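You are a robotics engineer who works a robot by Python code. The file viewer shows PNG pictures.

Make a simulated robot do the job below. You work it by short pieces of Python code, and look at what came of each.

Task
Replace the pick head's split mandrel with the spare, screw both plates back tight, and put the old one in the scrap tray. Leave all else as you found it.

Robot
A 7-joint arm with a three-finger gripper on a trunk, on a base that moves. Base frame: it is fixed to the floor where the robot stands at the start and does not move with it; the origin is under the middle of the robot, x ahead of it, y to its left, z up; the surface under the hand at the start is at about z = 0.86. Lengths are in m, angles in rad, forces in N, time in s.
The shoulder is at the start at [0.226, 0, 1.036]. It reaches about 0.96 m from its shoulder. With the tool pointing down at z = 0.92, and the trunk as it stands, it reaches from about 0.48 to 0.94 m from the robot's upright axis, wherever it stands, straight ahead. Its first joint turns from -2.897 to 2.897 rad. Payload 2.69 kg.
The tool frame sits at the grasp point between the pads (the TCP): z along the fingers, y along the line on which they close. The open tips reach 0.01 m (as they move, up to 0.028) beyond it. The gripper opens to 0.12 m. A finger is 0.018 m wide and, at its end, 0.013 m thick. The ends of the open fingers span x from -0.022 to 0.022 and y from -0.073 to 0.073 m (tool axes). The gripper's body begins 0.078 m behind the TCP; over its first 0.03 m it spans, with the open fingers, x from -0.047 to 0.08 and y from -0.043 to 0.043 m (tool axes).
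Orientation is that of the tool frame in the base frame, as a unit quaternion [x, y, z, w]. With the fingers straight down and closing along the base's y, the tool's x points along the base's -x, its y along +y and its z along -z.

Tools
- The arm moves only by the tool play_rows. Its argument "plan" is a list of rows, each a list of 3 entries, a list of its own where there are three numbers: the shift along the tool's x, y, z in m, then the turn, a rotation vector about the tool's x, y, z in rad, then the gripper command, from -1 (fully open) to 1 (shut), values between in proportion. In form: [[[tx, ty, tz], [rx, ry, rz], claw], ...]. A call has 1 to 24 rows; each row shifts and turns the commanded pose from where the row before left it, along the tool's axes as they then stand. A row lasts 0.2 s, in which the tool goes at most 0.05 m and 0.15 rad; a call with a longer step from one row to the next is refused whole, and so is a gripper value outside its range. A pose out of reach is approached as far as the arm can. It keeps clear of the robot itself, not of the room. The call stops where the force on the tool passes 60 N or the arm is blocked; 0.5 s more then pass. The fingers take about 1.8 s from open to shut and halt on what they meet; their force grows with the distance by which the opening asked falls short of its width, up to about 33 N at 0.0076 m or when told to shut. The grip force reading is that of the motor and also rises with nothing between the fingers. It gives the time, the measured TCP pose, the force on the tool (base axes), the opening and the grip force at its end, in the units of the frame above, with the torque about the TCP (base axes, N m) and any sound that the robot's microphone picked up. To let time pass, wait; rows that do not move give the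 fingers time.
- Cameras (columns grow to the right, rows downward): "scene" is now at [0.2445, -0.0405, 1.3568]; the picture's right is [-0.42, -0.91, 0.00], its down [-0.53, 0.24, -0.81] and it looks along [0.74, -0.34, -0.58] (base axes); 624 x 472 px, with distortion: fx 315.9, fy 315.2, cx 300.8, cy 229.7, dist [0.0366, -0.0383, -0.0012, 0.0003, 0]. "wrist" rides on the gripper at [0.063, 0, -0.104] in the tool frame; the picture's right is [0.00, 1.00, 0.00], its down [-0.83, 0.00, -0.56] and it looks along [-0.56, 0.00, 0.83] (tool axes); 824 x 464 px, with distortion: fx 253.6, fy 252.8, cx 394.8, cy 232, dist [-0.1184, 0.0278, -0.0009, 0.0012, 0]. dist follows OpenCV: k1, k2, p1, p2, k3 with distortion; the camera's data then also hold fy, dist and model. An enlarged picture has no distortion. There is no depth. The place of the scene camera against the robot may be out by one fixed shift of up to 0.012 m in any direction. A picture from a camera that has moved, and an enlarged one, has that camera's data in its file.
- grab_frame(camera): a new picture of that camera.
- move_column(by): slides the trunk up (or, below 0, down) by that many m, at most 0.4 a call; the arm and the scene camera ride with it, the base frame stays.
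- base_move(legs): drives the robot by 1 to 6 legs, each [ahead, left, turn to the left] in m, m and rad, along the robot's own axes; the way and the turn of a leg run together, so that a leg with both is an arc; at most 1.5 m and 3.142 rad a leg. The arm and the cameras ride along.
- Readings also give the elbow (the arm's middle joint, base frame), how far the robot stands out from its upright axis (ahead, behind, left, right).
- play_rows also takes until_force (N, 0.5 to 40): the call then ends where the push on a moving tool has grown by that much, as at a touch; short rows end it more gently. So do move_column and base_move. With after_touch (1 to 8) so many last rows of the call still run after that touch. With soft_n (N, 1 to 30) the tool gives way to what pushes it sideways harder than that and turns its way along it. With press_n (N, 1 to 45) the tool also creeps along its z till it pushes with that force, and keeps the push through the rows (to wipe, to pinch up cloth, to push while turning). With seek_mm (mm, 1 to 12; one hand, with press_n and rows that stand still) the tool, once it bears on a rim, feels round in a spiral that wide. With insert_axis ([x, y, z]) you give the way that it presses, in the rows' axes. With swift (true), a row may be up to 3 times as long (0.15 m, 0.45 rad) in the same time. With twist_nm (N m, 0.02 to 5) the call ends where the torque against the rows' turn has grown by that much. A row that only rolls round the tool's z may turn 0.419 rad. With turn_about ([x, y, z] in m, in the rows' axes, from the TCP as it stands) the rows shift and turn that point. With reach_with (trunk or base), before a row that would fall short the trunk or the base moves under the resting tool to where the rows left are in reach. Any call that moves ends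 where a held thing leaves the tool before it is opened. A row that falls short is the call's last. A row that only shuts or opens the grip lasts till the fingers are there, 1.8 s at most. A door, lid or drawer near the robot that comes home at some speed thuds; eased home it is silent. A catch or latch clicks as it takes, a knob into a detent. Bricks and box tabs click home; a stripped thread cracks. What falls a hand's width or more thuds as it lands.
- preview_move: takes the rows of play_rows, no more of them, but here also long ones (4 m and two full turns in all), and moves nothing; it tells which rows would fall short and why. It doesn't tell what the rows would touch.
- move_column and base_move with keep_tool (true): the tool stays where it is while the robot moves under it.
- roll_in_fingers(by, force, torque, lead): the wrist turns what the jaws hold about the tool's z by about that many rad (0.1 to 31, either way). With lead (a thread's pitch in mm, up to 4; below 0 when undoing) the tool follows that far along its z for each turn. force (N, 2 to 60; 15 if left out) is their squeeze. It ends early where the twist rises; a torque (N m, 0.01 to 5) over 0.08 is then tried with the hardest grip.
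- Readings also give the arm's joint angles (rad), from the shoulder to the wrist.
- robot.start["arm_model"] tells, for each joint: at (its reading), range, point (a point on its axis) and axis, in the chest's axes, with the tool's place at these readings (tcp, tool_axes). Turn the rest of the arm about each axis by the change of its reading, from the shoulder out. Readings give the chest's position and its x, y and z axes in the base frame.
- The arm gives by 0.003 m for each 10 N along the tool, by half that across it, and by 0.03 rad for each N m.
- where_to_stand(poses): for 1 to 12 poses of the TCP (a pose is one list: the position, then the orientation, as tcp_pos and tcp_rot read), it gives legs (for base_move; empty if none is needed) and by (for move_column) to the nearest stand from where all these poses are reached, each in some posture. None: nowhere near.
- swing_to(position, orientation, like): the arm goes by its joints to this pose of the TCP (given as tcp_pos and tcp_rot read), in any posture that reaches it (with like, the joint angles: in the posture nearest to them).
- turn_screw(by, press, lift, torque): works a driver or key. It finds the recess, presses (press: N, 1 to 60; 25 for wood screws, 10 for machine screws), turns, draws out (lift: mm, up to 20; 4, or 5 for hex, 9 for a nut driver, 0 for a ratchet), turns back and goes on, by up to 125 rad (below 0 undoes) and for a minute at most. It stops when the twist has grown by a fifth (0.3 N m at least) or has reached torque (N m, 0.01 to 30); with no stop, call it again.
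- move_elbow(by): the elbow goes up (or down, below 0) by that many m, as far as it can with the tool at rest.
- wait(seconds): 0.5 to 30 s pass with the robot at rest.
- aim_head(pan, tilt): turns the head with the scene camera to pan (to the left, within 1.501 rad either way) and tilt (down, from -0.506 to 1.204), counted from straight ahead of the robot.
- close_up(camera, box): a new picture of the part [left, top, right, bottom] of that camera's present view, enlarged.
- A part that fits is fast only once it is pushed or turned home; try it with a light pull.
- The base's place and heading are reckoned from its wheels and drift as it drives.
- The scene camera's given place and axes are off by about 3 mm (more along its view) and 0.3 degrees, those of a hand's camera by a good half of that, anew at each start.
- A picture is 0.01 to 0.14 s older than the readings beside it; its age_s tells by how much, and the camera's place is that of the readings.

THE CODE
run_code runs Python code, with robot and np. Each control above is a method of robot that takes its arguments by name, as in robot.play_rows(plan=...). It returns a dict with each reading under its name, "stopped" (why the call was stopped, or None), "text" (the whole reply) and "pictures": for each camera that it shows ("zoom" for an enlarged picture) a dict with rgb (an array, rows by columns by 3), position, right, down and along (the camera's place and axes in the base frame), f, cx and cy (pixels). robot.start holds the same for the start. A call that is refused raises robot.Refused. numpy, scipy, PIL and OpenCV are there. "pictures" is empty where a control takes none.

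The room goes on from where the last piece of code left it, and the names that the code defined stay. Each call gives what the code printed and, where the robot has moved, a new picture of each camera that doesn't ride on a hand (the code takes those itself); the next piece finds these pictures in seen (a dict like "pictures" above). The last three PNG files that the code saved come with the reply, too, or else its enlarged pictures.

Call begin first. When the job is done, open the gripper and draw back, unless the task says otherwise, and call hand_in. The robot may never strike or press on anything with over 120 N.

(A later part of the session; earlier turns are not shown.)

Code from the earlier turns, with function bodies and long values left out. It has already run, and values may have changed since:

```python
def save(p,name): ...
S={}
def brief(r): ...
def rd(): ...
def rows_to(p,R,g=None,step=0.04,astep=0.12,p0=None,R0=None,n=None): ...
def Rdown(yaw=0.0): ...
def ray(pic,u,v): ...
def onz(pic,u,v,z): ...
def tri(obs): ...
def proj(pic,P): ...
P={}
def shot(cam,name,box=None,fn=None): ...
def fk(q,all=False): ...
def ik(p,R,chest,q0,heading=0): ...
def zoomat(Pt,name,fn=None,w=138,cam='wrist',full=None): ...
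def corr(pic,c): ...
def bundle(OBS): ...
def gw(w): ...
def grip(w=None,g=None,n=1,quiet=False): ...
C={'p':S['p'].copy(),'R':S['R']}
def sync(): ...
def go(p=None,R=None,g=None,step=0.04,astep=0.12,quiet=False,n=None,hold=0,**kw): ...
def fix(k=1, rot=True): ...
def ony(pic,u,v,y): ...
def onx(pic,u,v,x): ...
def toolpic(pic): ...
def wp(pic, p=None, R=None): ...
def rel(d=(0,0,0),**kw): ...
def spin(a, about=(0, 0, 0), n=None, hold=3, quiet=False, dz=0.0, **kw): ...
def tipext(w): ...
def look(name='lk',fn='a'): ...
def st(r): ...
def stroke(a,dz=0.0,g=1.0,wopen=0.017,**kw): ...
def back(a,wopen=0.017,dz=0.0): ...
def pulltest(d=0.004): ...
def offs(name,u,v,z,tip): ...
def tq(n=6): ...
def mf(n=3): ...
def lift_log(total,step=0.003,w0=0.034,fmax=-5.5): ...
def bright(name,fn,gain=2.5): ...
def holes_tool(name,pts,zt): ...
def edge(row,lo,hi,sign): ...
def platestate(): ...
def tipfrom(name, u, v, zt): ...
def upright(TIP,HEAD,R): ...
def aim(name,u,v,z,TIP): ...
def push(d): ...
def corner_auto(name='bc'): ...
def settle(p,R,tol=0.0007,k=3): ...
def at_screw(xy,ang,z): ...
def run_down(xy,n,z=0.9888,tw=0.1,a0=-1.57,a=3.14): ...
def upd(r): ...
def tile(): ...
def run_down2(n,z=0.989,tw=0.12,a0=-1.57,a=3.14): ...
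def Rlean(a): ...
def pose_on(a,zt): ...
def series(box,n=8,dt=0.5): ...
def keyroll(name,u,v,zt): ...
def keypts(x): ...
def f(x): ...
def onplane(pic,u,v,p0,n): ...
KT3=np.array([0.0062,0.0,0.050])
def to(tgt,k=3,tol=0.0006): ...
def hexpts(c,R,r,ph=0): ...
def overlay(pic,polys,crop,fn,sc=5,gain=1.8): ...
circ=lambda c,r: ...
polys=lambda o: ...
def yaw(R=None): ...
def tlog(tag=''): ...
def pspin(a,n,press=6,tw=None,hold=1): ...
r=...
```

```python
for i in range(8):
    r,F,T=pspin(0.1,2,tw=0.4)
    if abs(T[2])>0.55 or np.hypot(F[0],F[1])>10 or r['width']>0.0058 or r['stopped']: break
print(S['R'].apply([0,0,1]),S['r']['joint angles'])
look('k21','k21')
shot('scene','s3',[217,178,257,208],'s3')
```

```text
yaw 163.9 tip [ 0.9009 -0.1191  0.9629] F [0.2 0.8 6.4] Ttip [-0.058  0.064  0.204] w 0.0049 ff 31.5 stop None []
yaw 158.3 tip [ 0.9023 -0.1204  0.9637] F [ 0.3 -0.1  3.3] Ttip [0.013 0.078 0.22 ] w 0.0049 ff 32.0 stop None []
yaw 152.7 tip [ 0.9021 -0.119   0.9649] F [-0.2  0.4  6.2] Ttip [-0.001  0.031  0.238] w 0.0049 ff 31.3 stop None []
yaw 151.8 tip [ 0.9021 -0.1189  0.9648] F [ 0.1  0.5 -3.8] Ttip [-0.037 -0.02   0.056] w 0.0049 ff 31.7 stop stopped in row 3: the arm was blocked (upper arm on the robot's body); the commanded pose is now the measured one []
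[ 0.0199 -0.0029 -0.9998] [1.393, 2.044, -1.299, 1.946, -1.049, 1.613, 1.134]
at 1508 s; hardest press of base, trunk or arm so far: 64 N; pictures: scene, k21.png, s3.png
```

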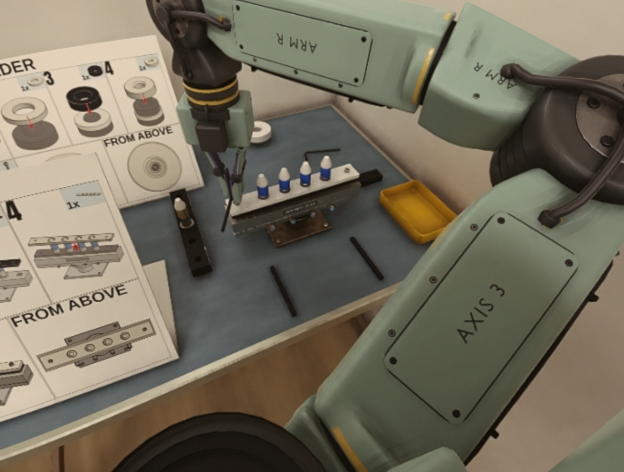

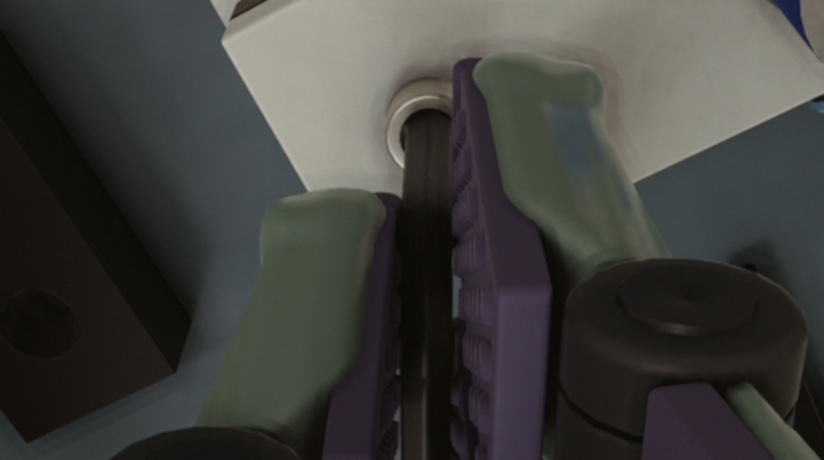

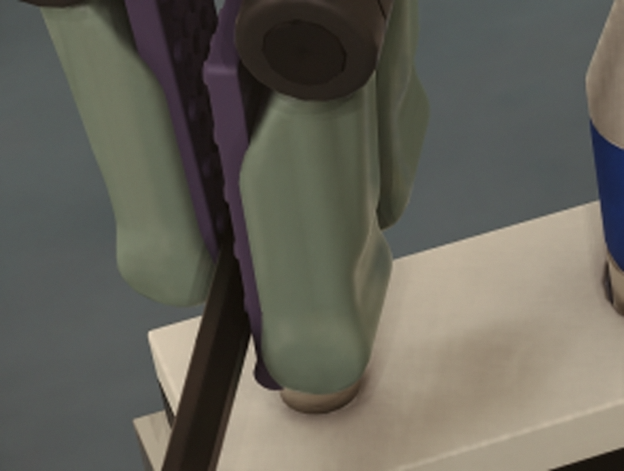

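```python
print(S['r']['text'])
r=upd(robot.move_elbow(by=-0.03));sync();print(r['text'])
```

```text
time_s: 1507.8
tcp_pos: [0.8956, -0.1158, 1.0147]
tcp_rot: [0.97, -0.244, 0.01, -0.001]
contact_force: [0.1, 0.5, -3.8]
wrist_torque: [0.0, 0.0, 0.06]
width: 0.0049
finger_force: 31.7
joint angles: [1.393, 2.044, -1.299, 1.946, -1.049, 1.613, 1.134]
elbow: [0.5851, -0.3029, 1.2082]
joints allow a turn about the tool's z of: [0.0, -4.189]
the upper arm leant on something, up to 64 N
trunk travel left (down, up): [-0.616, -0.002]
robot x, y, heading: [0.2692, -0.0024, 0.005]
stands out: [0.706, 0.306, 0.306, 0.383]
chest position: [0.3947, 0.0011, 1.039]
chest axes: [[1.0, 0.005, -0.0001], [-0.005, 1.0, 0.0], [0.0001, 0.0, 1.0]]
head pan, tilt: [-0.452, 0.848]
hardest press of base, trunk or arm so far: 64 N
stops so far: 1
stopped in row 3: the arm was blocked (upper arm on the robot's body); the commanded pose is now the measured one
time_s: 1508.5
tcp_pos: [0.8967, -0.116, 1.0177]
tcp_rot: [0.97, -0.244, 0.01, -0.001]
contact_force: [0.5, -0.2, 0.3]
wrist_torque: [0.01, -0.02, -0.02]
width: 0.0049
finger_force: 32.0
joint angles: [1.361, 1.953, -1.236, 1.939, -1.105, 1.709, 1.178]
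elbow: [0.5984, -0.3155, 1.1835]
the upper arm leant on something, up to 4 N
trunk travel left (down, up): [-0.616, -0.002]
robot x, y, heading: [0.2692, -0.0024, 0.005]
stands out: [0.706, 0.306, 0.306, 0.391]
chest position: [0.3948, 0.0011, 1.0391]
chest axes: [[1.0, 0.0049, -0.0001], [-0.0049, 1.0, 0.0], [0.0001, 0.0, 1.0]]
head pan, tilt: [-0.452, 0.848]
hardest press of base, trunk or arm so far: 64 N
stops so far: 1
at 1509 s; hardest press of base, trunk or arm so far: 64 N; pictures: scene
```

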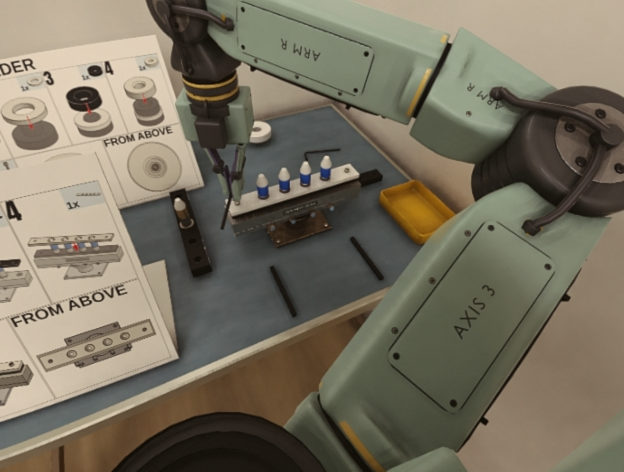

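```python
rel([0,0,0.008],hold=1)
r=upd(robot.move_elbow(by=-0.09));sync();print(r['text'])
look('k22','k22')
shot('scene','s3',[217,178,257,208],'s3')
```

```text
t 1509.1 p [0.8955, -0.1161, 1.0267] q [0.969, -0.245, 0.01, -0.001] F [0.3, 0.3, 0.2] T [0.02, -0.02, 0.02] w 0.0049 ff 31.9 stop None
time_s: 1510.2
tcp_pos: [0.8954, -0.1161, 1.0265]
tcp_rot: [0.969, -0.245, 0.01, 0.0]
contact_force: [-0.2, -0.2, 0.2]
wrist_torque: [0.01, 0.0, 0.01]
width: 0.0049
finger_force: 31.2
joint angles: [1.227, 1.688, -1.045, 1.925, -1.272, 2.0, 1.293]
elbow: [0.6446, -0.3224, 1.0974]
trunk travel left (down, up): [-0.616, -0.002]
robot x, y, heading: [0.2692, -0.0024, 0.005]
stands out: [0.706, 0.306, 0.306, 0.394]
chest position: [0.3945, 0.0012, 1.0391]
chest axes: [[1.0, 0.0049, 0.0002], [-0.0049, 1.0, -0.0001], [-0.0002, 0.0001, 1.0]]
head pan, tilt: [-0.452, 0.848]
hardest press of base, trunk or arm so far: 64 N
stops so far: 1
at 1510 s; hardest press of base, trunk or arm so far: 64 N; pictures: scene, k22.png, s3.png
```

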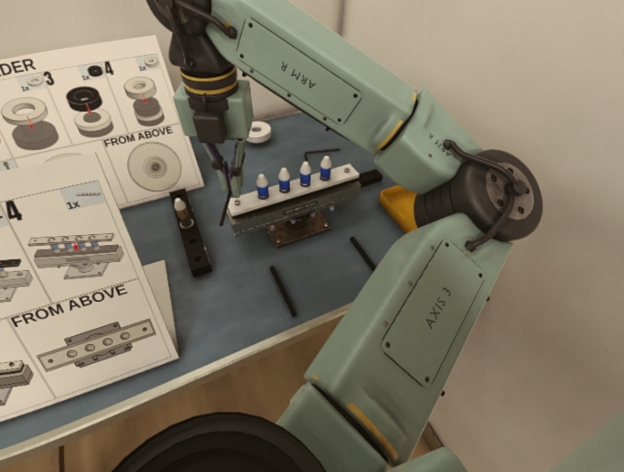

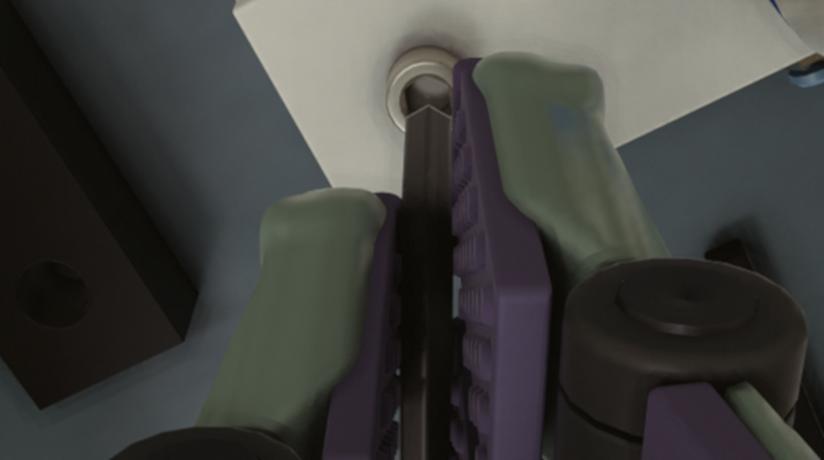

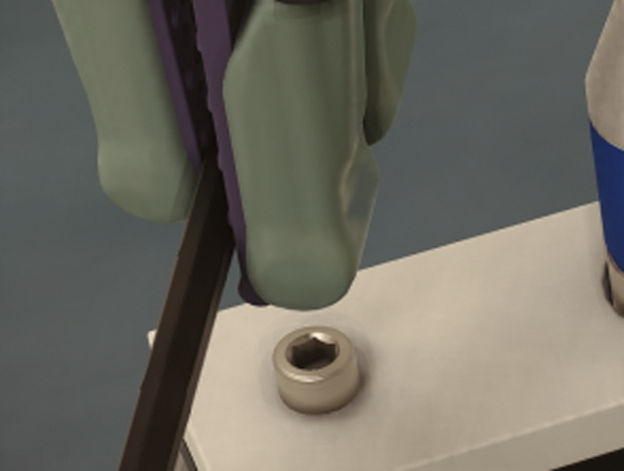

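```python
t=onz(toolpic(P['k22']),429,105,0.050);print('tip vertex in tool',t, onz(toolpic(P['k20']),427,111,0.050))
KT3=np.array([0.0068,0.0002,0.050])
SL2=np.array([0.9022,-0.1188,0.9665])
RL=Rdown(np.radians(-148.5))
tg=SL2-RL.apply(KT3)
go(tg+[0,0,0.009],R=RL,hold=2)
print(S['r']['joint angles'],S['r']['elbow'])
to(tg+[0,0,0.002],k=3,tol=0.0007)
look('k23','k23')
shot('scene','s3',[217,178,257,208],'s3')
```

```text
tip vertex in tool [0.0095 0.0002 0.05  ] [0.0088 0.     0.05  ]
t 1512.6 p [0.8968, -0.1209, 1.0255] q [0.962, 0.273, 0.001, -0.001] F [0.9, 0.5, -0.2] T [0.0, -0.02, 0.03] w 0.0049 ff 31.8 stop None
[1.314, 1.855, -1.168, 1.904, -1.157, 1.836, 0.157] [0.6154, -0.3198, 1.1524]
at [ 0.896  -0.1222  1.0216] err mm [-0.2975 -0.0175  3.1   ]
at 1515 s; hardest press of base, trunk or arm so far: 64 N; pictures: scene, k23.png, s3.png
```

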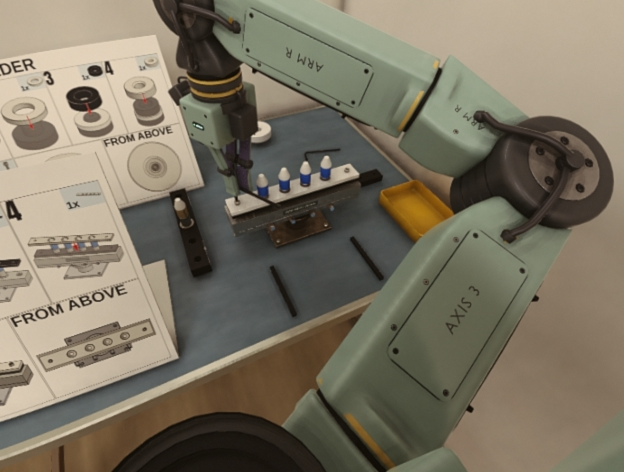

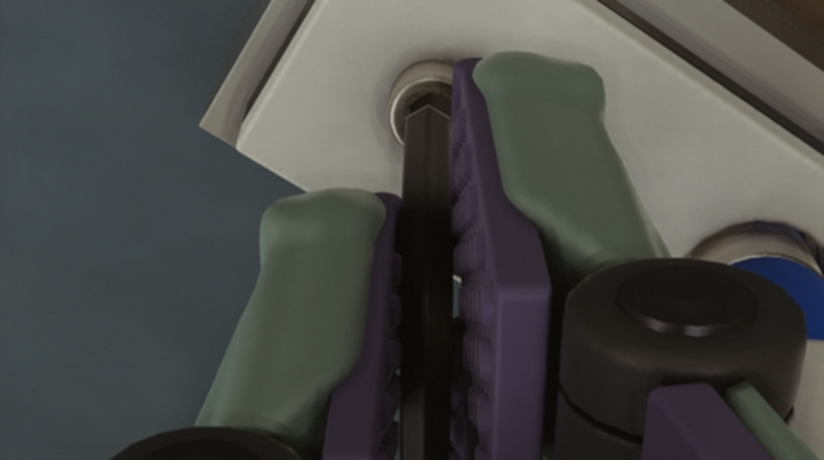

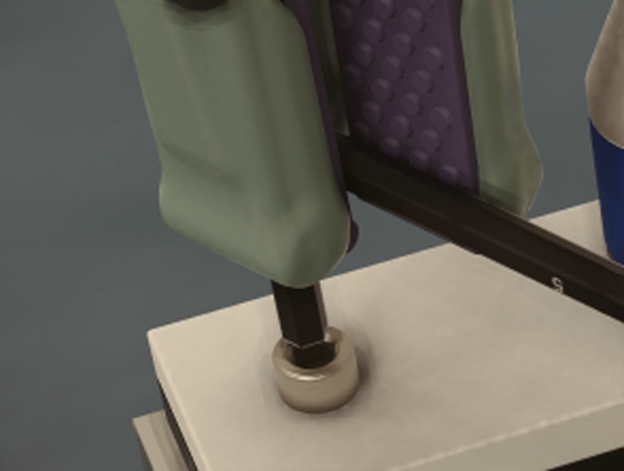

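```python
def elbow_low(z=1.09):
    e=S['r']['elbow'][2]
    if e>z+0.01:
        r=upd(robot.move_elbow(by=float(z-e)));sync()
    print('elbow',S['r']['elbow'],'q',S['r']['joint angles'],'p',S['p'])
elbow_low()
r=upd(robot.play_rows(plan=[[[0,0,0],[0,0,0],1.0]]*6,press_n=6,seek_mm=2))
print(r['text'][:900]);sync()
look('k20','k20')
shot('scene','s3',[217,178,257,208],'s3')
```

```text
elbow [0.6421, -0.3243, 1.0937] q [1.232, 1.676, -1.056, 1.915, -1.276, 2.009, 0.23] p [ 0.896  -0.1223  1.0217]
time_s: 1528.0
tcp_pos: [0.8988, -0.1221, 1.0117]
tcp_rot: [0.956, 0.294, -0.002, 0.002]
contact_force: [-0.1, -1.0, 2.6]
mean force: [0.48, -0.42, 5.32]
wrist_torque: [0.0, -0.05, 0.03]
width: 0.0049
finger_force: 31.3
joint angles: [1.23, 1.672, -1.073, 1.918, -1.29, 2.002, 0.182]
elbow: [0.6448, -0.3256, 1.0908]
joints allow a turn about the tool's z of: [2.618, -3.142]
the tool went since the first touch: [0.0017, -0.0004, -0.0025]
trunk travel left (down, up): [-0.614, -0.001]
robot x, y, heading: [0.2693, -0.0024, 0.005]
stands out: [0.707, 0.306, 0.306, 0.395]
chest position: [0.3951, 0.0005, 1.0365]
chest axes: [[1.0, 0.0052, 0.0003], [-0.0052, 1.0, 0.0], [-0.0003, 0.0, 1.0]]
head pan, tilt: [-0.452, 0.848]
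hardest press of base, trunk or arm so far: 64 N
stops so far: 1
stopped in row 6: it sank and bears again, or is held from two sides; the commanded pose is now the measured o
at 1528 s; hardest press of base, trunk or arm so far: 64 N; pictures: scene, k20.png, s3.png
```

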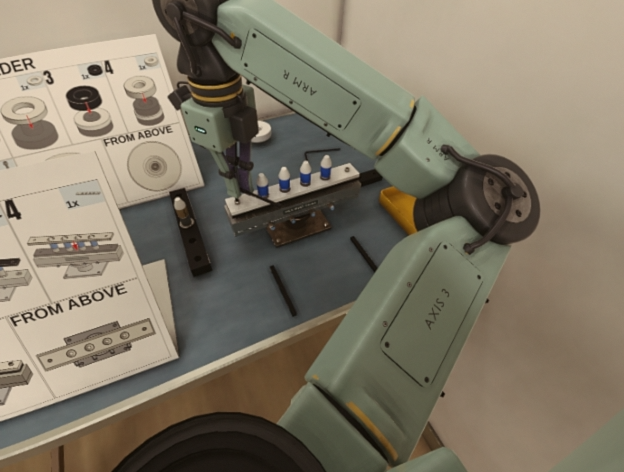

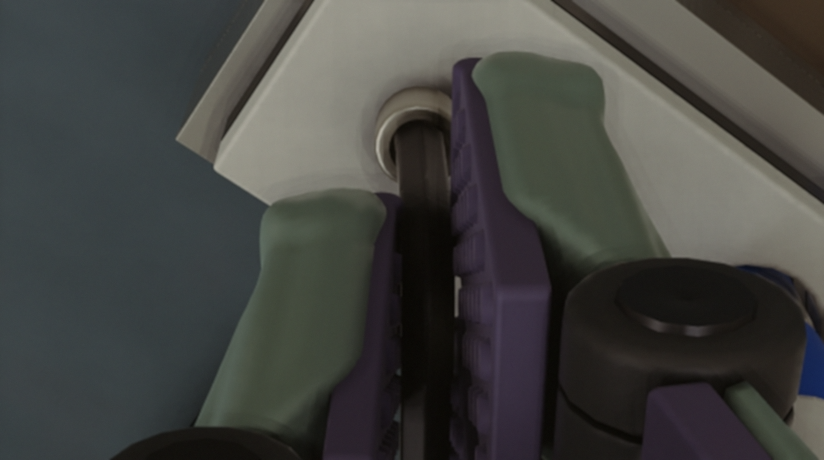

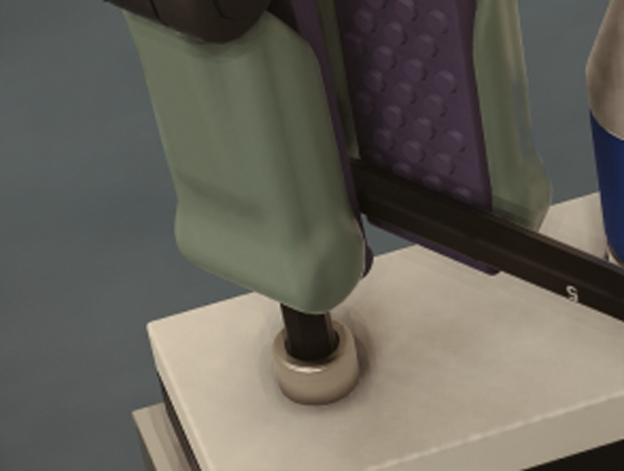

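```python
KT3=np.array([0.0047,-0.001,0.0485])
def run(nmax,Tmax,a=0.1,press=5):
    for i in range(nmax):
        q=S['r']['joint angles'];al=S['r'].get("joints allow a turn about the tool's z of",[9,-9])
        if q[1]>1.88 or al[0]<0.5 or q[6]>2.7: print('guard',q,al);break
        r,F,T=pspin(a,2,press=press,tw=0.4)
        if abs(T[2])>Tmax or np.hypot(F[0],F[1])>10 or r['width']>0.0062 or r['stopped']: break
    print(S['R'].apply([0,0,1]),S['r']['joint angles'],S['r']['elbow'],S['r'].get("joints allow a turn about the tool's z of"))
run(8,0.6)
look('k21','k21')
shot('scene','s3',[217,178,257,208],'s3')
```

```text
yaw -151.0 tip [ 0.9012 -0.1182  0.9638] F [ 0.3 -0.1  5.9] Ttip [ 0.067 -0.063  0.211] w 0.0049 ff 31.3 stop None []
yaw -156.5 tip [ 0.9015 -0.1179  0.9642] F [ 0.5 -0.8  5.3] Ttip [ 0.215 -0.126  0.294] w 0.0049 ff 31.8 stop None []
yaw -162.4 tip [ 0.9008 -0.119   0.9637] F [-0.8 -0.2  4.9] Ttip [ 0.169 -0.198  0.329] w 0.0049 ff 31.1 stop None []
yaw -167.9 tip [ 0.9008 -0.1188  0.9637] F [0.  0.8 4.5] Ttip [ 0.093 -0.17   0.296] w 0.0049 ff 31.4 stop None []
yaw -173.8 tip [ 0.9025 -0.1175  0.9634] F [-0.2  0.1  4.1] Ttip [ 0.13  -0.101  0.309] w 0.0049 ff 31.8 stop None []
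yaw -179.2 tip [ 0.9022 -0.1176  0.9633] F [0.4 0.2 5.2] Ttip [ 0.106 -0.176  0.359] w 0.0049 ff 31.8 stop None []
yaw 174.7 tip [ 0.9009 -0.1185  0.9628] F [ 0.1 -0.7  4.8] Ttip [ 0.132 -0.142  0.403] w 0.0057 ff 31.5 stop None []
yaw 169.3 tip [ 0.902  -0.118   0.9653] F [-1.4  0.2  3.6] Ttip [ 0.121 -0.241  0.389] w 0.0057 ff 32.1 stop None []
[-0.0006 -0.006  -1.    ] [1.274, 1.765, -1.138, 1.927, -1.225, 1.902, 0.944] [0.6309, -0.3273, 1.1223] [1.745, -4.014]
at 1535 s; hardest press of base, trunk or arm so far: 64 N; pictures: scene, k21.png, s3.png
```

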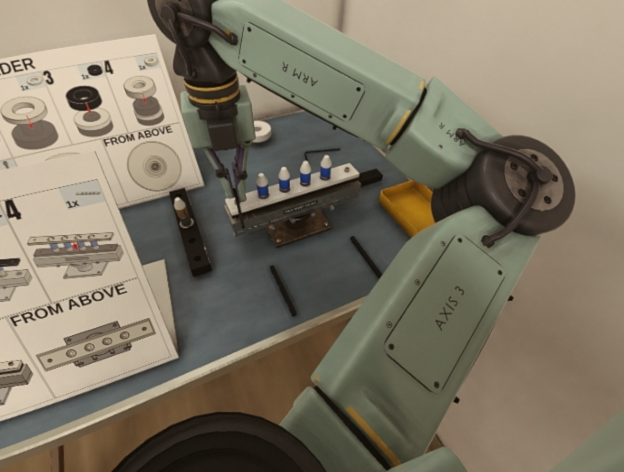

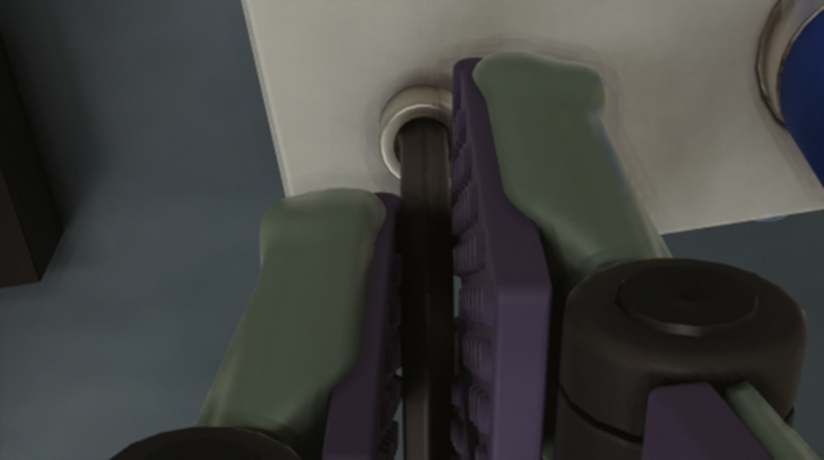

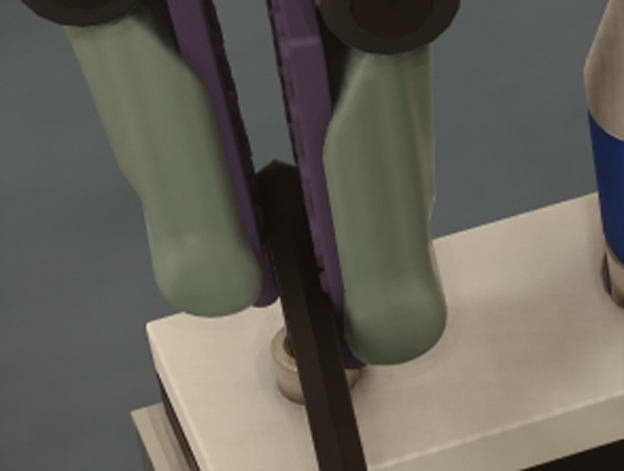

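```python
run(8,0.75)
look('k21','k21')
shot('scene','s3',[217,178,257,208],'s3')
```

```text
yaw 163.3 tip [ 0.902  -0.1178  0.9653] F [-1.4  2.3  4.6] Ttip [-0.009 -0.276  0.43 ] w 0.0057 ff 31.1 stop None []
yaw 157.6 tip [ 0.901  -0.1177  0.963 ] F [1.6 0.7 5.1] Ttip [ 0.122 -0.058  0.415] w 0.0057 ff 32.0 stop None []
yaw 152.0 tip [ 0.901  -0.1178  0.963 ] F [-1.1  2.4  4.6] Ttip [-0.039 -0.213  0.471] w 0.0057 ff 31.8 stop None []
yaw 146.6 tip [ 0.9017 -0.1176  0.9641] F [-0.4  3.2  5.1] Ttip [-0.045 -0.208  0.447] w 0.0057 ff 31.1 stop None []
yaw 140.6 tip [ 0.902  -0.1175  0.9641] F [0.9 2.5 5.7] Ttip [-0.018 -0.132  0.507] w 0.0057 ff 31.8 stop None []
yaw 135.2 tip [ 0.9021 -0.1185  0.9637] F [2.7 1.2 5.3] Ttip [0.047 0.013 0.537] w 0.0057 ff 32.0 stop None []
yaw 129.4 tip [ 0.9023 -0.1184  0.9637] F [2.  2.8 4.7] Ttip [-0.011 -0.015  0.523] w 0.0057 ff 32.1 stop None []
yaw 128.7 tip [ 0.9023 -0.1183  0.9637] F [-0.5 -0.8  0.2] Ttip [ 0.149 -0.133  0.685] w 0.0057 ff 31.6 stop stopped in row 3: the torque grew by the amount asked; the commanded pose is now the measured one []
[ 0.0036 -0.0017 -1.    ] [1.311, 1.866, -1.203, 1.927, -1.159, 1.794, 1.62] [0.617, -0.3217, 1.1512] [0.873, -4.712]
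at 1541 s; hardest press of base, trunk or arm so far: 64 N; pictures: scene, k21.png, s3.png
```

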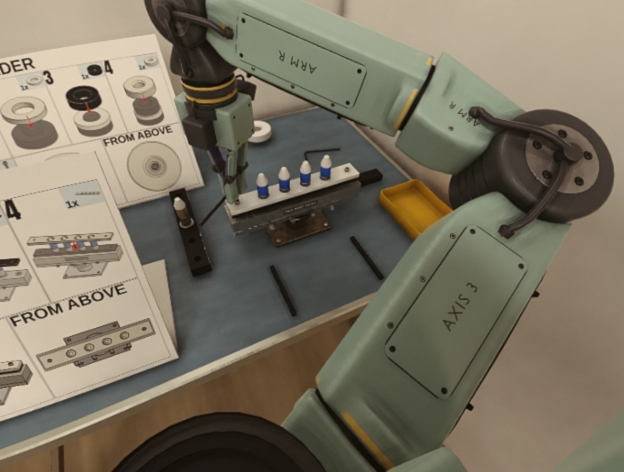

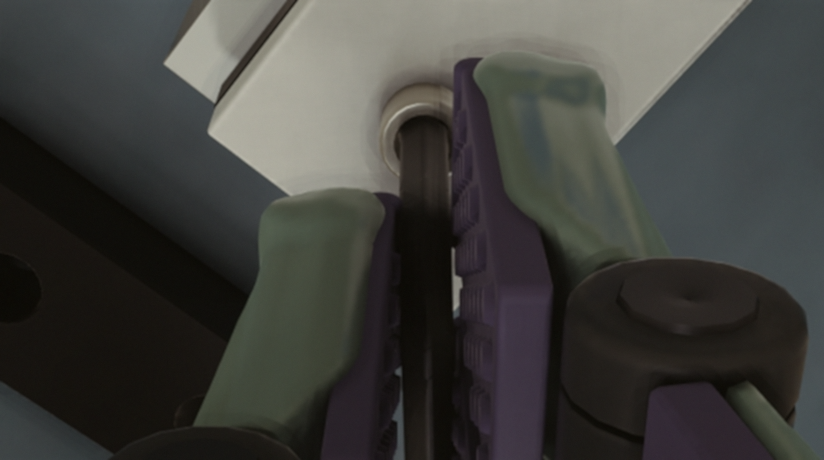

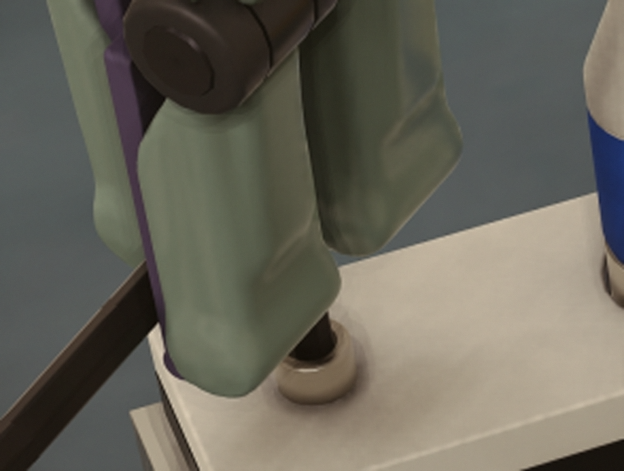

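```python
tlog('now')
for i in range(3):
    r=spin(0.01,about=KT3,n=1,hold=2,quiet=True,dz=0.0004)
    F,T=tlog(str(r.get('stopped'))[:30])
    if T[2]>0.9 or S['r']['width']>0.0066: break
print(S['r']['text'])
```

```text
now yaw 127.7 cmd 128.7 tip [ 0.9021 -0.1186  0.9639] F [-0.7 -0.5 -7.1] Ttip [ 0.118 -0.133  0.921] w 0.0059 ff 32.1 []
None yaw 126.9 cmd 128.1 tip [ 0.9021 -0.1188  0.9641] F [-2.6 -0.5 -9.2] Ttip [-0.    -0.374  0.937] w 0.0066 ff 32.8 []
time_s: 1545.0
tcp_pos: [0.8985, -0.1154, 1.0126]
tcp_rot: [0.895, -0.447, 0.001, 0.002]
contact_force: [-3.2, -1.0, -8.9]
mean force: [-2.74, -0.99, -8.84]
wrist_torque: [0.03, -0.18, 0.97]
width: 0.0066
finger_force: 32.8
joint angles: [1.312, 1.873, -1.206, 1.927, -1.155, 1.792, 1.648]
elbow: [0.6131, -0.3206, 1.1582]
joints allow a turn about the tool's z of: [0.873, -4.712]
trunk travel left (down, up): [-0.614, -0.001]
robot x, y, heading: [0.2692, -0.0024, 0.005]
stands out: [0.691, 0.306, 0.306, 0.394]
chest position: [0.3955, 0.0003, 1.0365]
chest axes: [[1.0, 0.0049, -0.0004], [-0.0049, 1.0, 0.0002], [0.0004, -0.0002, 1.0]]
head pan, tilt: [-0.452, 0.848]
hardest press of base, trunk or arm so far: 64 N
stops so far: 1
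at 1545 s; hardest press of base, trunk or arm so far: 64 N; pictures: scene
```

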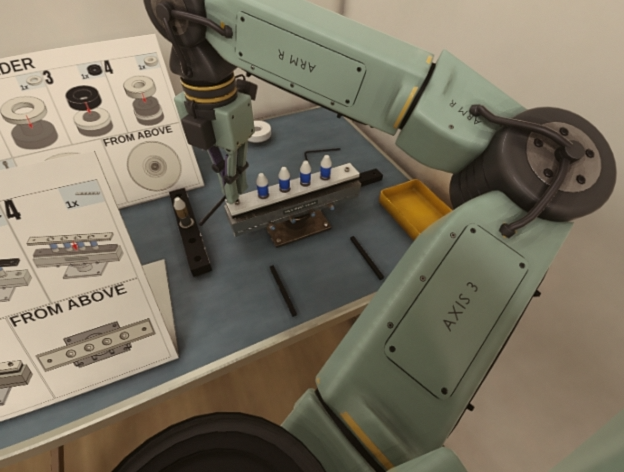

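```python
for i in range(6):
    r=spin(-0.018,about=KT3,n=1,hold=1,quiet=True,dz=0.0004 if i<2 else 0)
    F,T=tlog()
    if T[2]<0.08: break
for i in range(3):
    rel([0,0,0.003],hold=1)
    if np.linalg.norm(S['r']['contact_force'])>8: break
look('k24','k24')
shot('scene','s3',[217,178,257,208],'s3')
```

```text
yaw 127.9 cmd 129.1 tip [ 0.9023 -0.1186  0.9641] F [-2.  -0.5 -8.7] Ttip [ 0.023 -0.262  0.872] w 0.0057 ff 31.9 []
 yaw 128.8 cmd 130.2 tip [ 0.9019 -0.1179  0.9638] F [-3.5  1.5 -6.8] Ttip [-0.026 -0.308  0.74 ] w 0.0057 ff 31.5 []
 yaw 129.2 cmd 131.2 tip [ 0.9018 -0.118   0.9638] F [-1.5  2.  -6.6] Ttip [-0.071 -0.242  0.551] w 0.0058 ff 31.5 []
 yaw 129.9 cmd 132.2 tip [ 0.9018 -0.118   0.9638] F [-1.3  0.4 -5.9] Ttip [ 0.019 -0.133  0.283] w 0.0052 ff 31.4 []
 yaw 130.7 cmd 133.2 tip [ 0.9019 -0.1179  0.9638] F [-1.6 -0.6 -6.4] Ttip [ 0.046 -0.1    0.158] w 0.0052 ff 32.0 []
 yaw 131.7 cmd 134.3 tip [ 0.9019 -0.118   0.964 ] F [-3.3  1.1 -6. ] Ttip [ 0.009 -0.049  0.06 ] w 0.0052 ff 31.5 []
t 1553.9 p [0.8984, -0.1148, 1.0125] q [0.912, -0.409, -0.001, 0.005] F [-2.8, 0.0, -11.0] T [0.09, 0.1, 0.09] w 0.0052 ff 31.8 stop None
at 1554 s; hardest press of base, trunk or arm so far: 64 N; pictures: scene, k24.png, s3.png
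```

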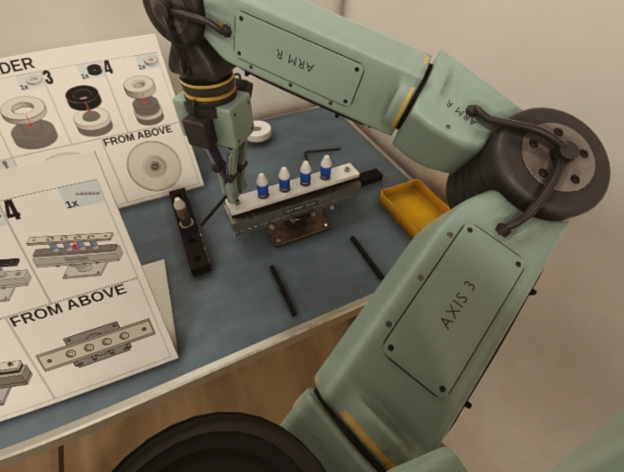

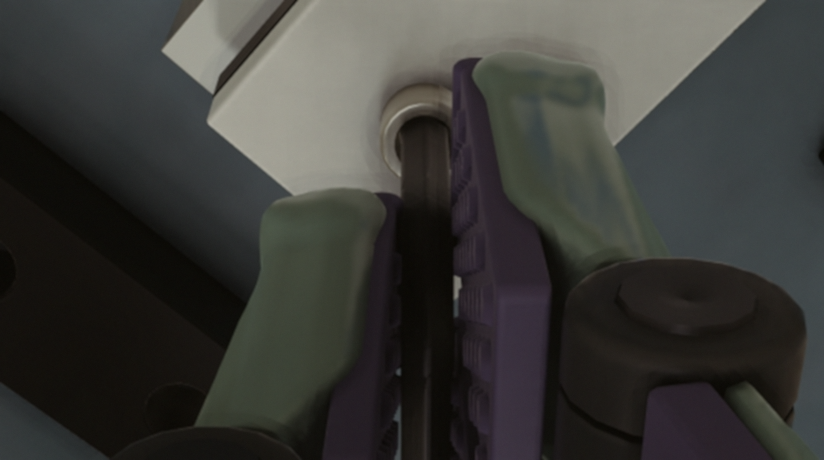

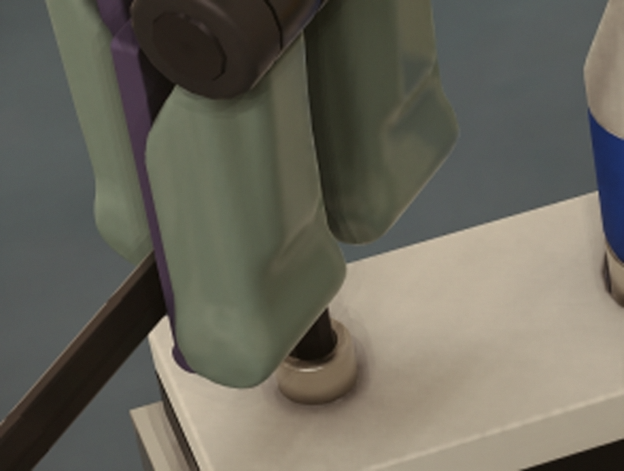

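```python
rel([-0.0006,0,-0.001],hold=1,quiet=True);F,T=tlog()
for i in range(4):
    if F[2]>-2: break
    r=spin(-0.012,about=KT3,n=1,hold=1,quiet=True)
    F,T=tlog()
    if T[2]<-0.06: break
```

```text
yaw 131.7 cmd 134.3 tip [ 0.9021 -0.118   0.9642] F [ -2.1   0.1 -11.6] Ttip [ 0.029 -0.008  0.056] w 0.0052 ff 32.1 []
 yaw 133.3 cmd 135.0 tip [ 0.901  -0.1175  0.9658] F [-0.1  0.6  0.1] Ttip [-0.034 -0.028 -0.002] w 0.0052 ff 31.4 []
at 1558 s; hardest press of base, trunk or arm so far: 64 N; pictures: scene
```

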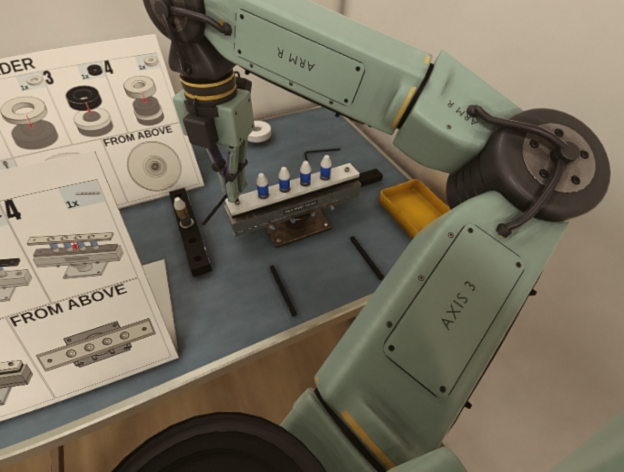

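```python
rel([0,0,0.004],hold=1);rel([0,0,0.010],hold=2)
look('k25','k25')
shot('scene','s3',[217,178,257,208],'s3')
shot('scene','s2',[185,165,265,225],'s2')
print(yaw())
```

```text
t 1558.7 p [0.8982, -0.114, 1.0198] q [0.919, -0.395, -0.001, 0.006] F [0.6, 0.2, 0.3] T [0.02, -0.04, 0.01] w 0.0052 ff 31.6 stop None
t 1559.5 p [0.8986, -0.1148, 1.0284] q [0.919, -0.394, 0.0, 0.002] F [0.3, -0.4, -0.2] T [0.04, 0.01, 0.0] w 0.0052 ff 31.7 stop None
133.58793687128795
at 1559 s; hardest press of base, trunk or arm so far: 64 N; pictures: scene, k25.png, s3.png, s2.png
```

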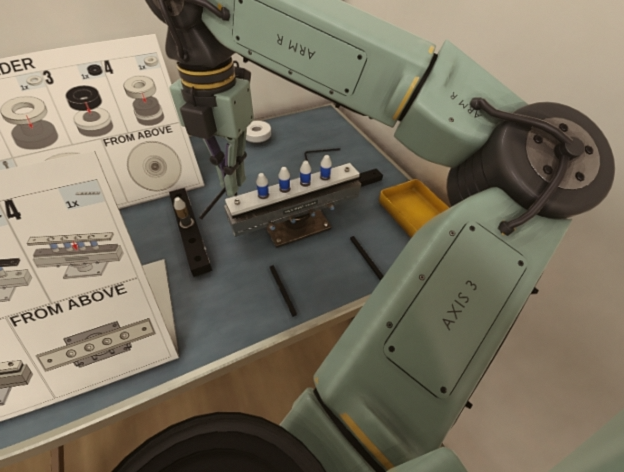

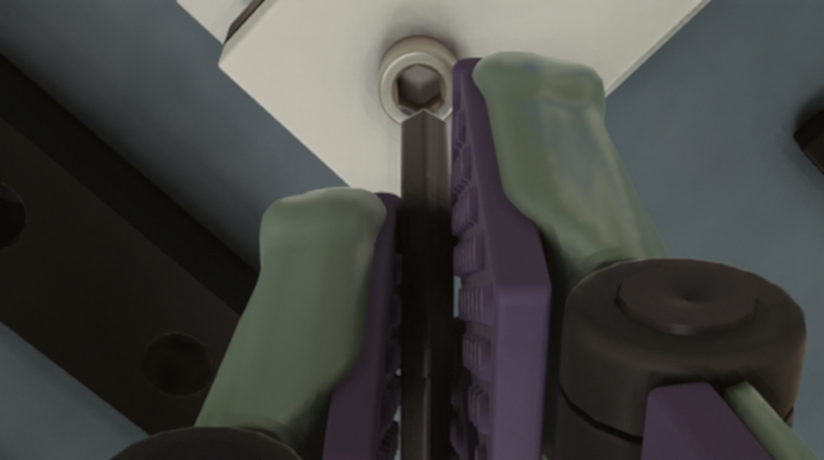

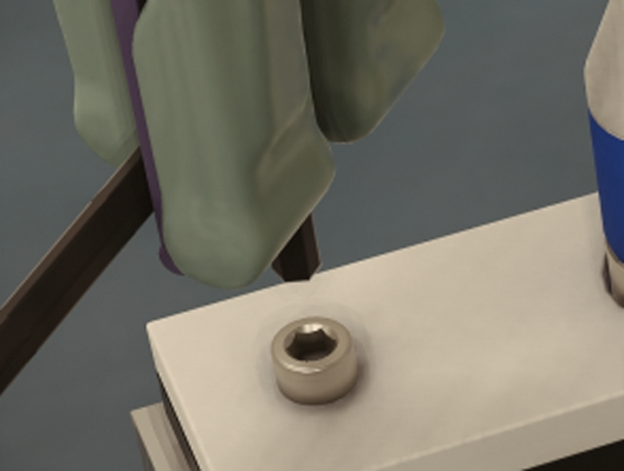

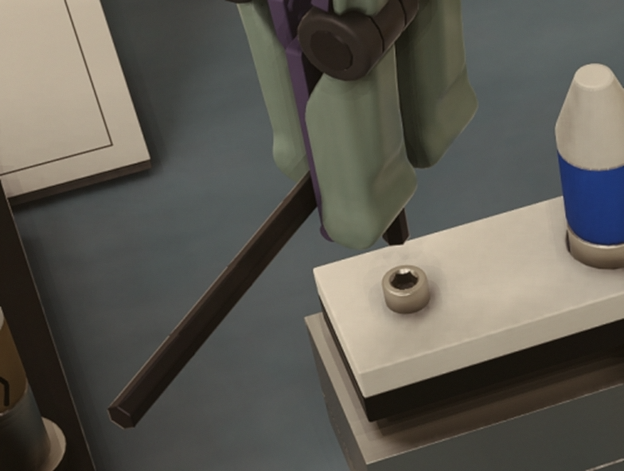

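```python
t=onz(toolpic(P['k25']),423,109,0.050);print('tip vertex in tool',t)
KT3=np.array([0.0062,-0.0004,0.050])
sync()
go([0.899,-0.12,1.085],R=Rdown(np.radians(-226)))
go([0.899,-0.25,1.085],R=Rdown(np.radians(-130)))
RR=Rdown(np.radians(-31))
SR2=np.array([0.8990,-0.3347,0.9665])
tg=SR2-RR.apply(KT3)
pr=robot.preview_move(plan=rows_to(tg+[0,0,0.068],RR,None,0.04,0.12,C['p'],C['R'],None));print(pr['text'])
go(tg+[0,0,0.068],R=RR,hold=1)
print(S['r']['joint angles'],S['r']['elbow'],S['r'].get("joints allow a turn about the tool's z of"))
```

```text
tip vertex in tool [ 0.0091 -0.0004  0.05  ]
t 1560.4 p [0.8979, -0.1199, 1.0861] q [0.92, -0.391, 0.0, 0.0] F [0.1, 0.8, -0.6] T [-0.01, -0.04, 0.01] w 0.0052 ff 30.9 stop None
t 1563.6 p [0.8992, -0.2511, 1.0858] q [0.906, 0.423, -0.002, 0.001] F [-0.1, -0.1, -0.4] T [0.0, -0.01, 0.01] w 0.0052 ff 31.6 stop None
every row is in reach
t 1567.1 p [0.904, -0.339, 1.086] q [0.268, 0.963, -0.002, -0.001] F [1.0, -0.7, -1.1] T [0.03, 0.0, -0.02] w 0.0052 ff 31.4 stop None
[1.426, 1.908, -1.203, 1.37, -1.292, 1.986, -2.529] [0.5779, -0.3228, 1.169] [0.873, -0.349]
at 1567 s; hardest press of base, trunk or arm so far: 64 N; pictures: scene
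```

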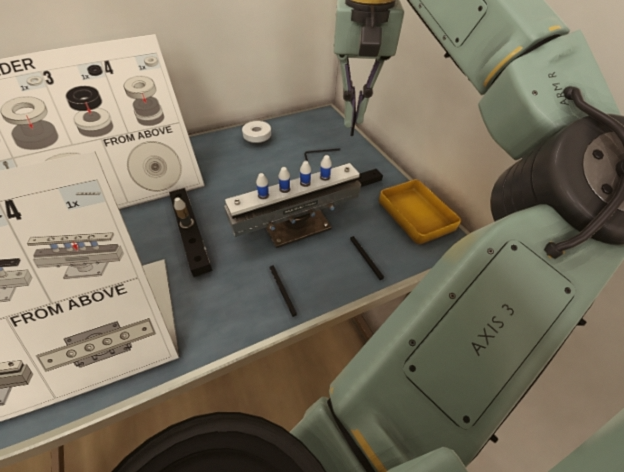

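```python
go(tg+[0,0,0.03]);go(tg+[0,0,0.012],step=0.01,hold=2)
elbow_low(1.07)
print(S['r'].get("joints allow a turn about the tool's z of"))
look('k26','k26')
shot('scene','s3',[330,150,370,180],'s3')
```

```text
t 1567.7 p [0.9037, -0.3395, 1.0484] q [0.268, 0.963, 0.002, 0.0] F [-0.1, -0.9, -0.7] T [-0.01, 0.04, 0.0] w 0.0052 ff 32.1 stop None
t 1568.5 p [0.9045, -0.3385, 1.0296] q [0.268, 0.963, 0.002, 0.0] F [0.2, -0.1, -0.2] T [-0.01, 0.03, 0.01] w 0.0052 ff 31.1 stop None
elbow [0.5775, -0.3462, 1.1097] q [1.429, 1.735, -1.143, 1.478, -1.428, 2.007, -2.475] p [ 0.9044 -0.3383  1.0301]
None
at 1569 s; hardest press of base, trunk or arm so far: 64 N; pictures: scene, k26.png, s3.png
```

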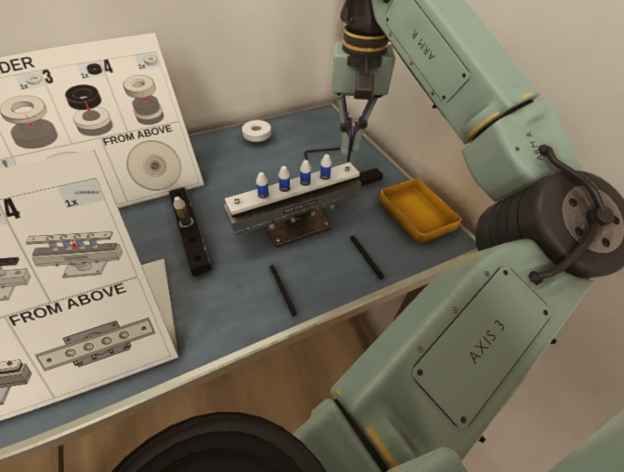

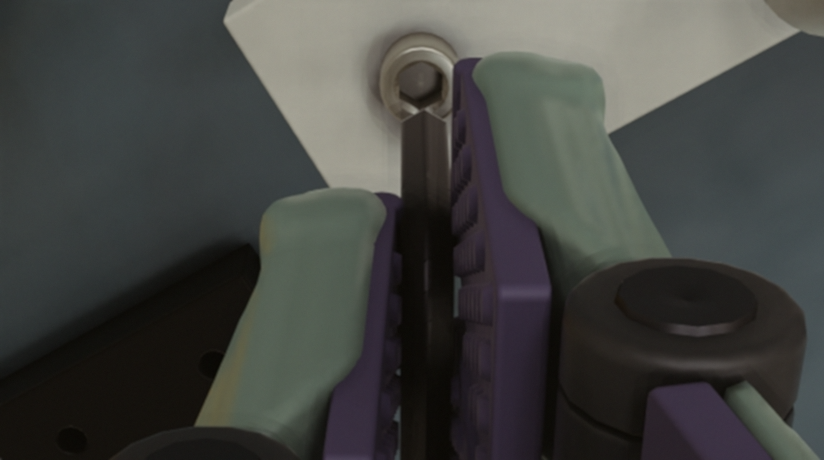

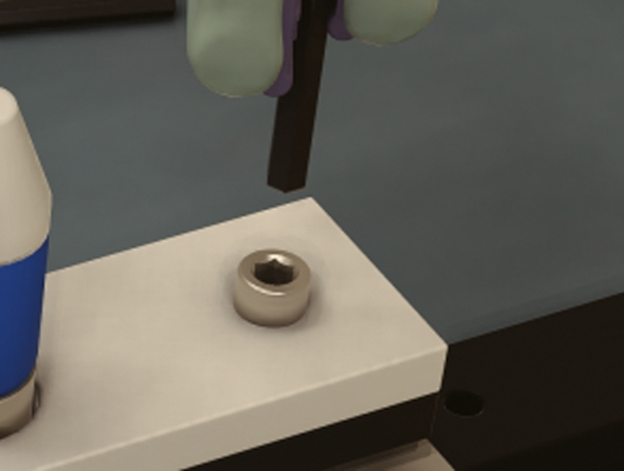

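```python
h=onz(wp(P['k26']),419,85,0.9665);print('socket',h,S['R'].inv().apply(h-S['p']))
tg=np.r_[h[:2],0.9665]-S['R'].apply(KT3)
print(tg)
to(tg+[0,0,0.004],k=3,tol=0.0008)
elbow_low(1.07)
look('k27','k27')
shot('scene','s3',[330,150,370,180],'s3')
```

```text
socket [ 0.8979 -0.3351  0.9665] [ 0.0071 -0.0008  0.0636]
[ 0.9034 -0.3381  1.0165]
at [ 0.9036 -0.3374  1.0203] err mm [ 0.2114  0.7245 -0.1945]
elbow [0.573, -0.3439, 1.1094] q [1.442, 1.73, -1.162, 1.499, -1.426, 1.986, -2.473] p [ 0.9034 -0.3378  1.0204]
at 1572 s; hardest press of base, trunk or arm so far: 64 N; pictures: scene, k27.png, s3.png
```

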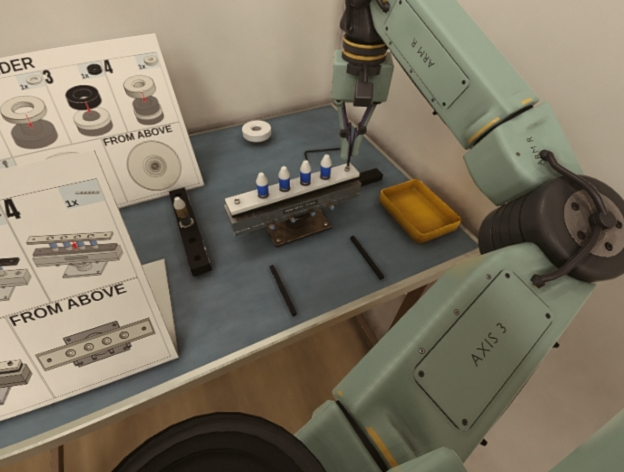

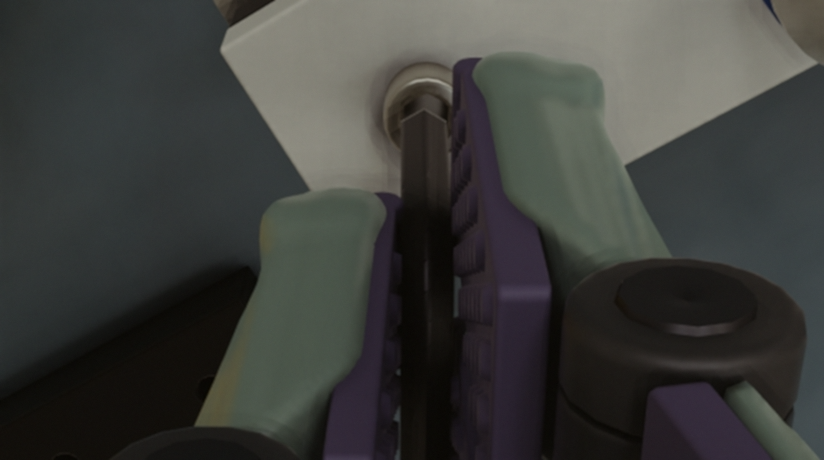

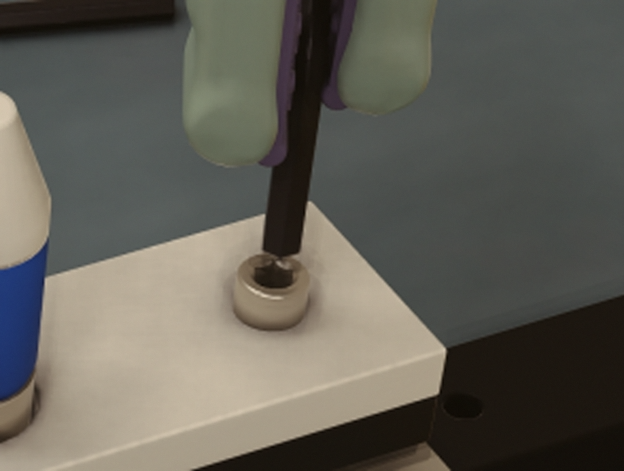

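```python
r=upd(robot.play_rows(plan=[[[0,0,0],[0,0,0],1.0]]*6,press_n=6,seek_mm=2))
print(r['text'][:1100]);sync()
look('k28','k28')
shot('scene','s3',[330,150,370,180],'s3')
```

```text
time_s: 1589.0
tcp_pos: [0.9065, -0.3414, 1.0106]
tcp_rot: [0.279, 0.96, 0.013, -0.007]
contact_force: [0.5, 0.8, 0.5]
mean force: [-0.68, 1.34, 5.07]
wrist_torque: [0.01, 0.0, -0.03]
width: 0.0052
finger_force: 31.6
joint angles: [1.436, 1.721, -1.18, 1.475, -1.419, 1.976, -2.466]
elbow: [0.5771, -0.3454, 1.1026]
joints allow a turn about the tool's z of: [4.014, -0.524]
the tool went since the first touch: [0.0026, -0.0037, -0.0007]
trunk travel left (down, up): [-0.613, 0.0]
robot x, y, heading: [0.269, -0.0024, 0.005]
stands out: [0.685, 0.306, 0.306, 0.421]
chest position: [0.3943, 0.0005, 1.0367]
chest axes: [[1.0, 0.0047, 0.0], [-0.0047, 1.0, -0.0001], [0.0, 0.0001, 1.0]]
head pan, tilt: [-0.452, 0.848]
hardest press of base, trunk or arm so far: 64 N
stops so far: 1
stopped in row 6: it sank and bears again, or is held from two sides; the commanded pose is now the measured one
at 1589 s; hardest press of base, trunk or arm so far: 64 N; pictures: scene, k28.png, s3.png
```

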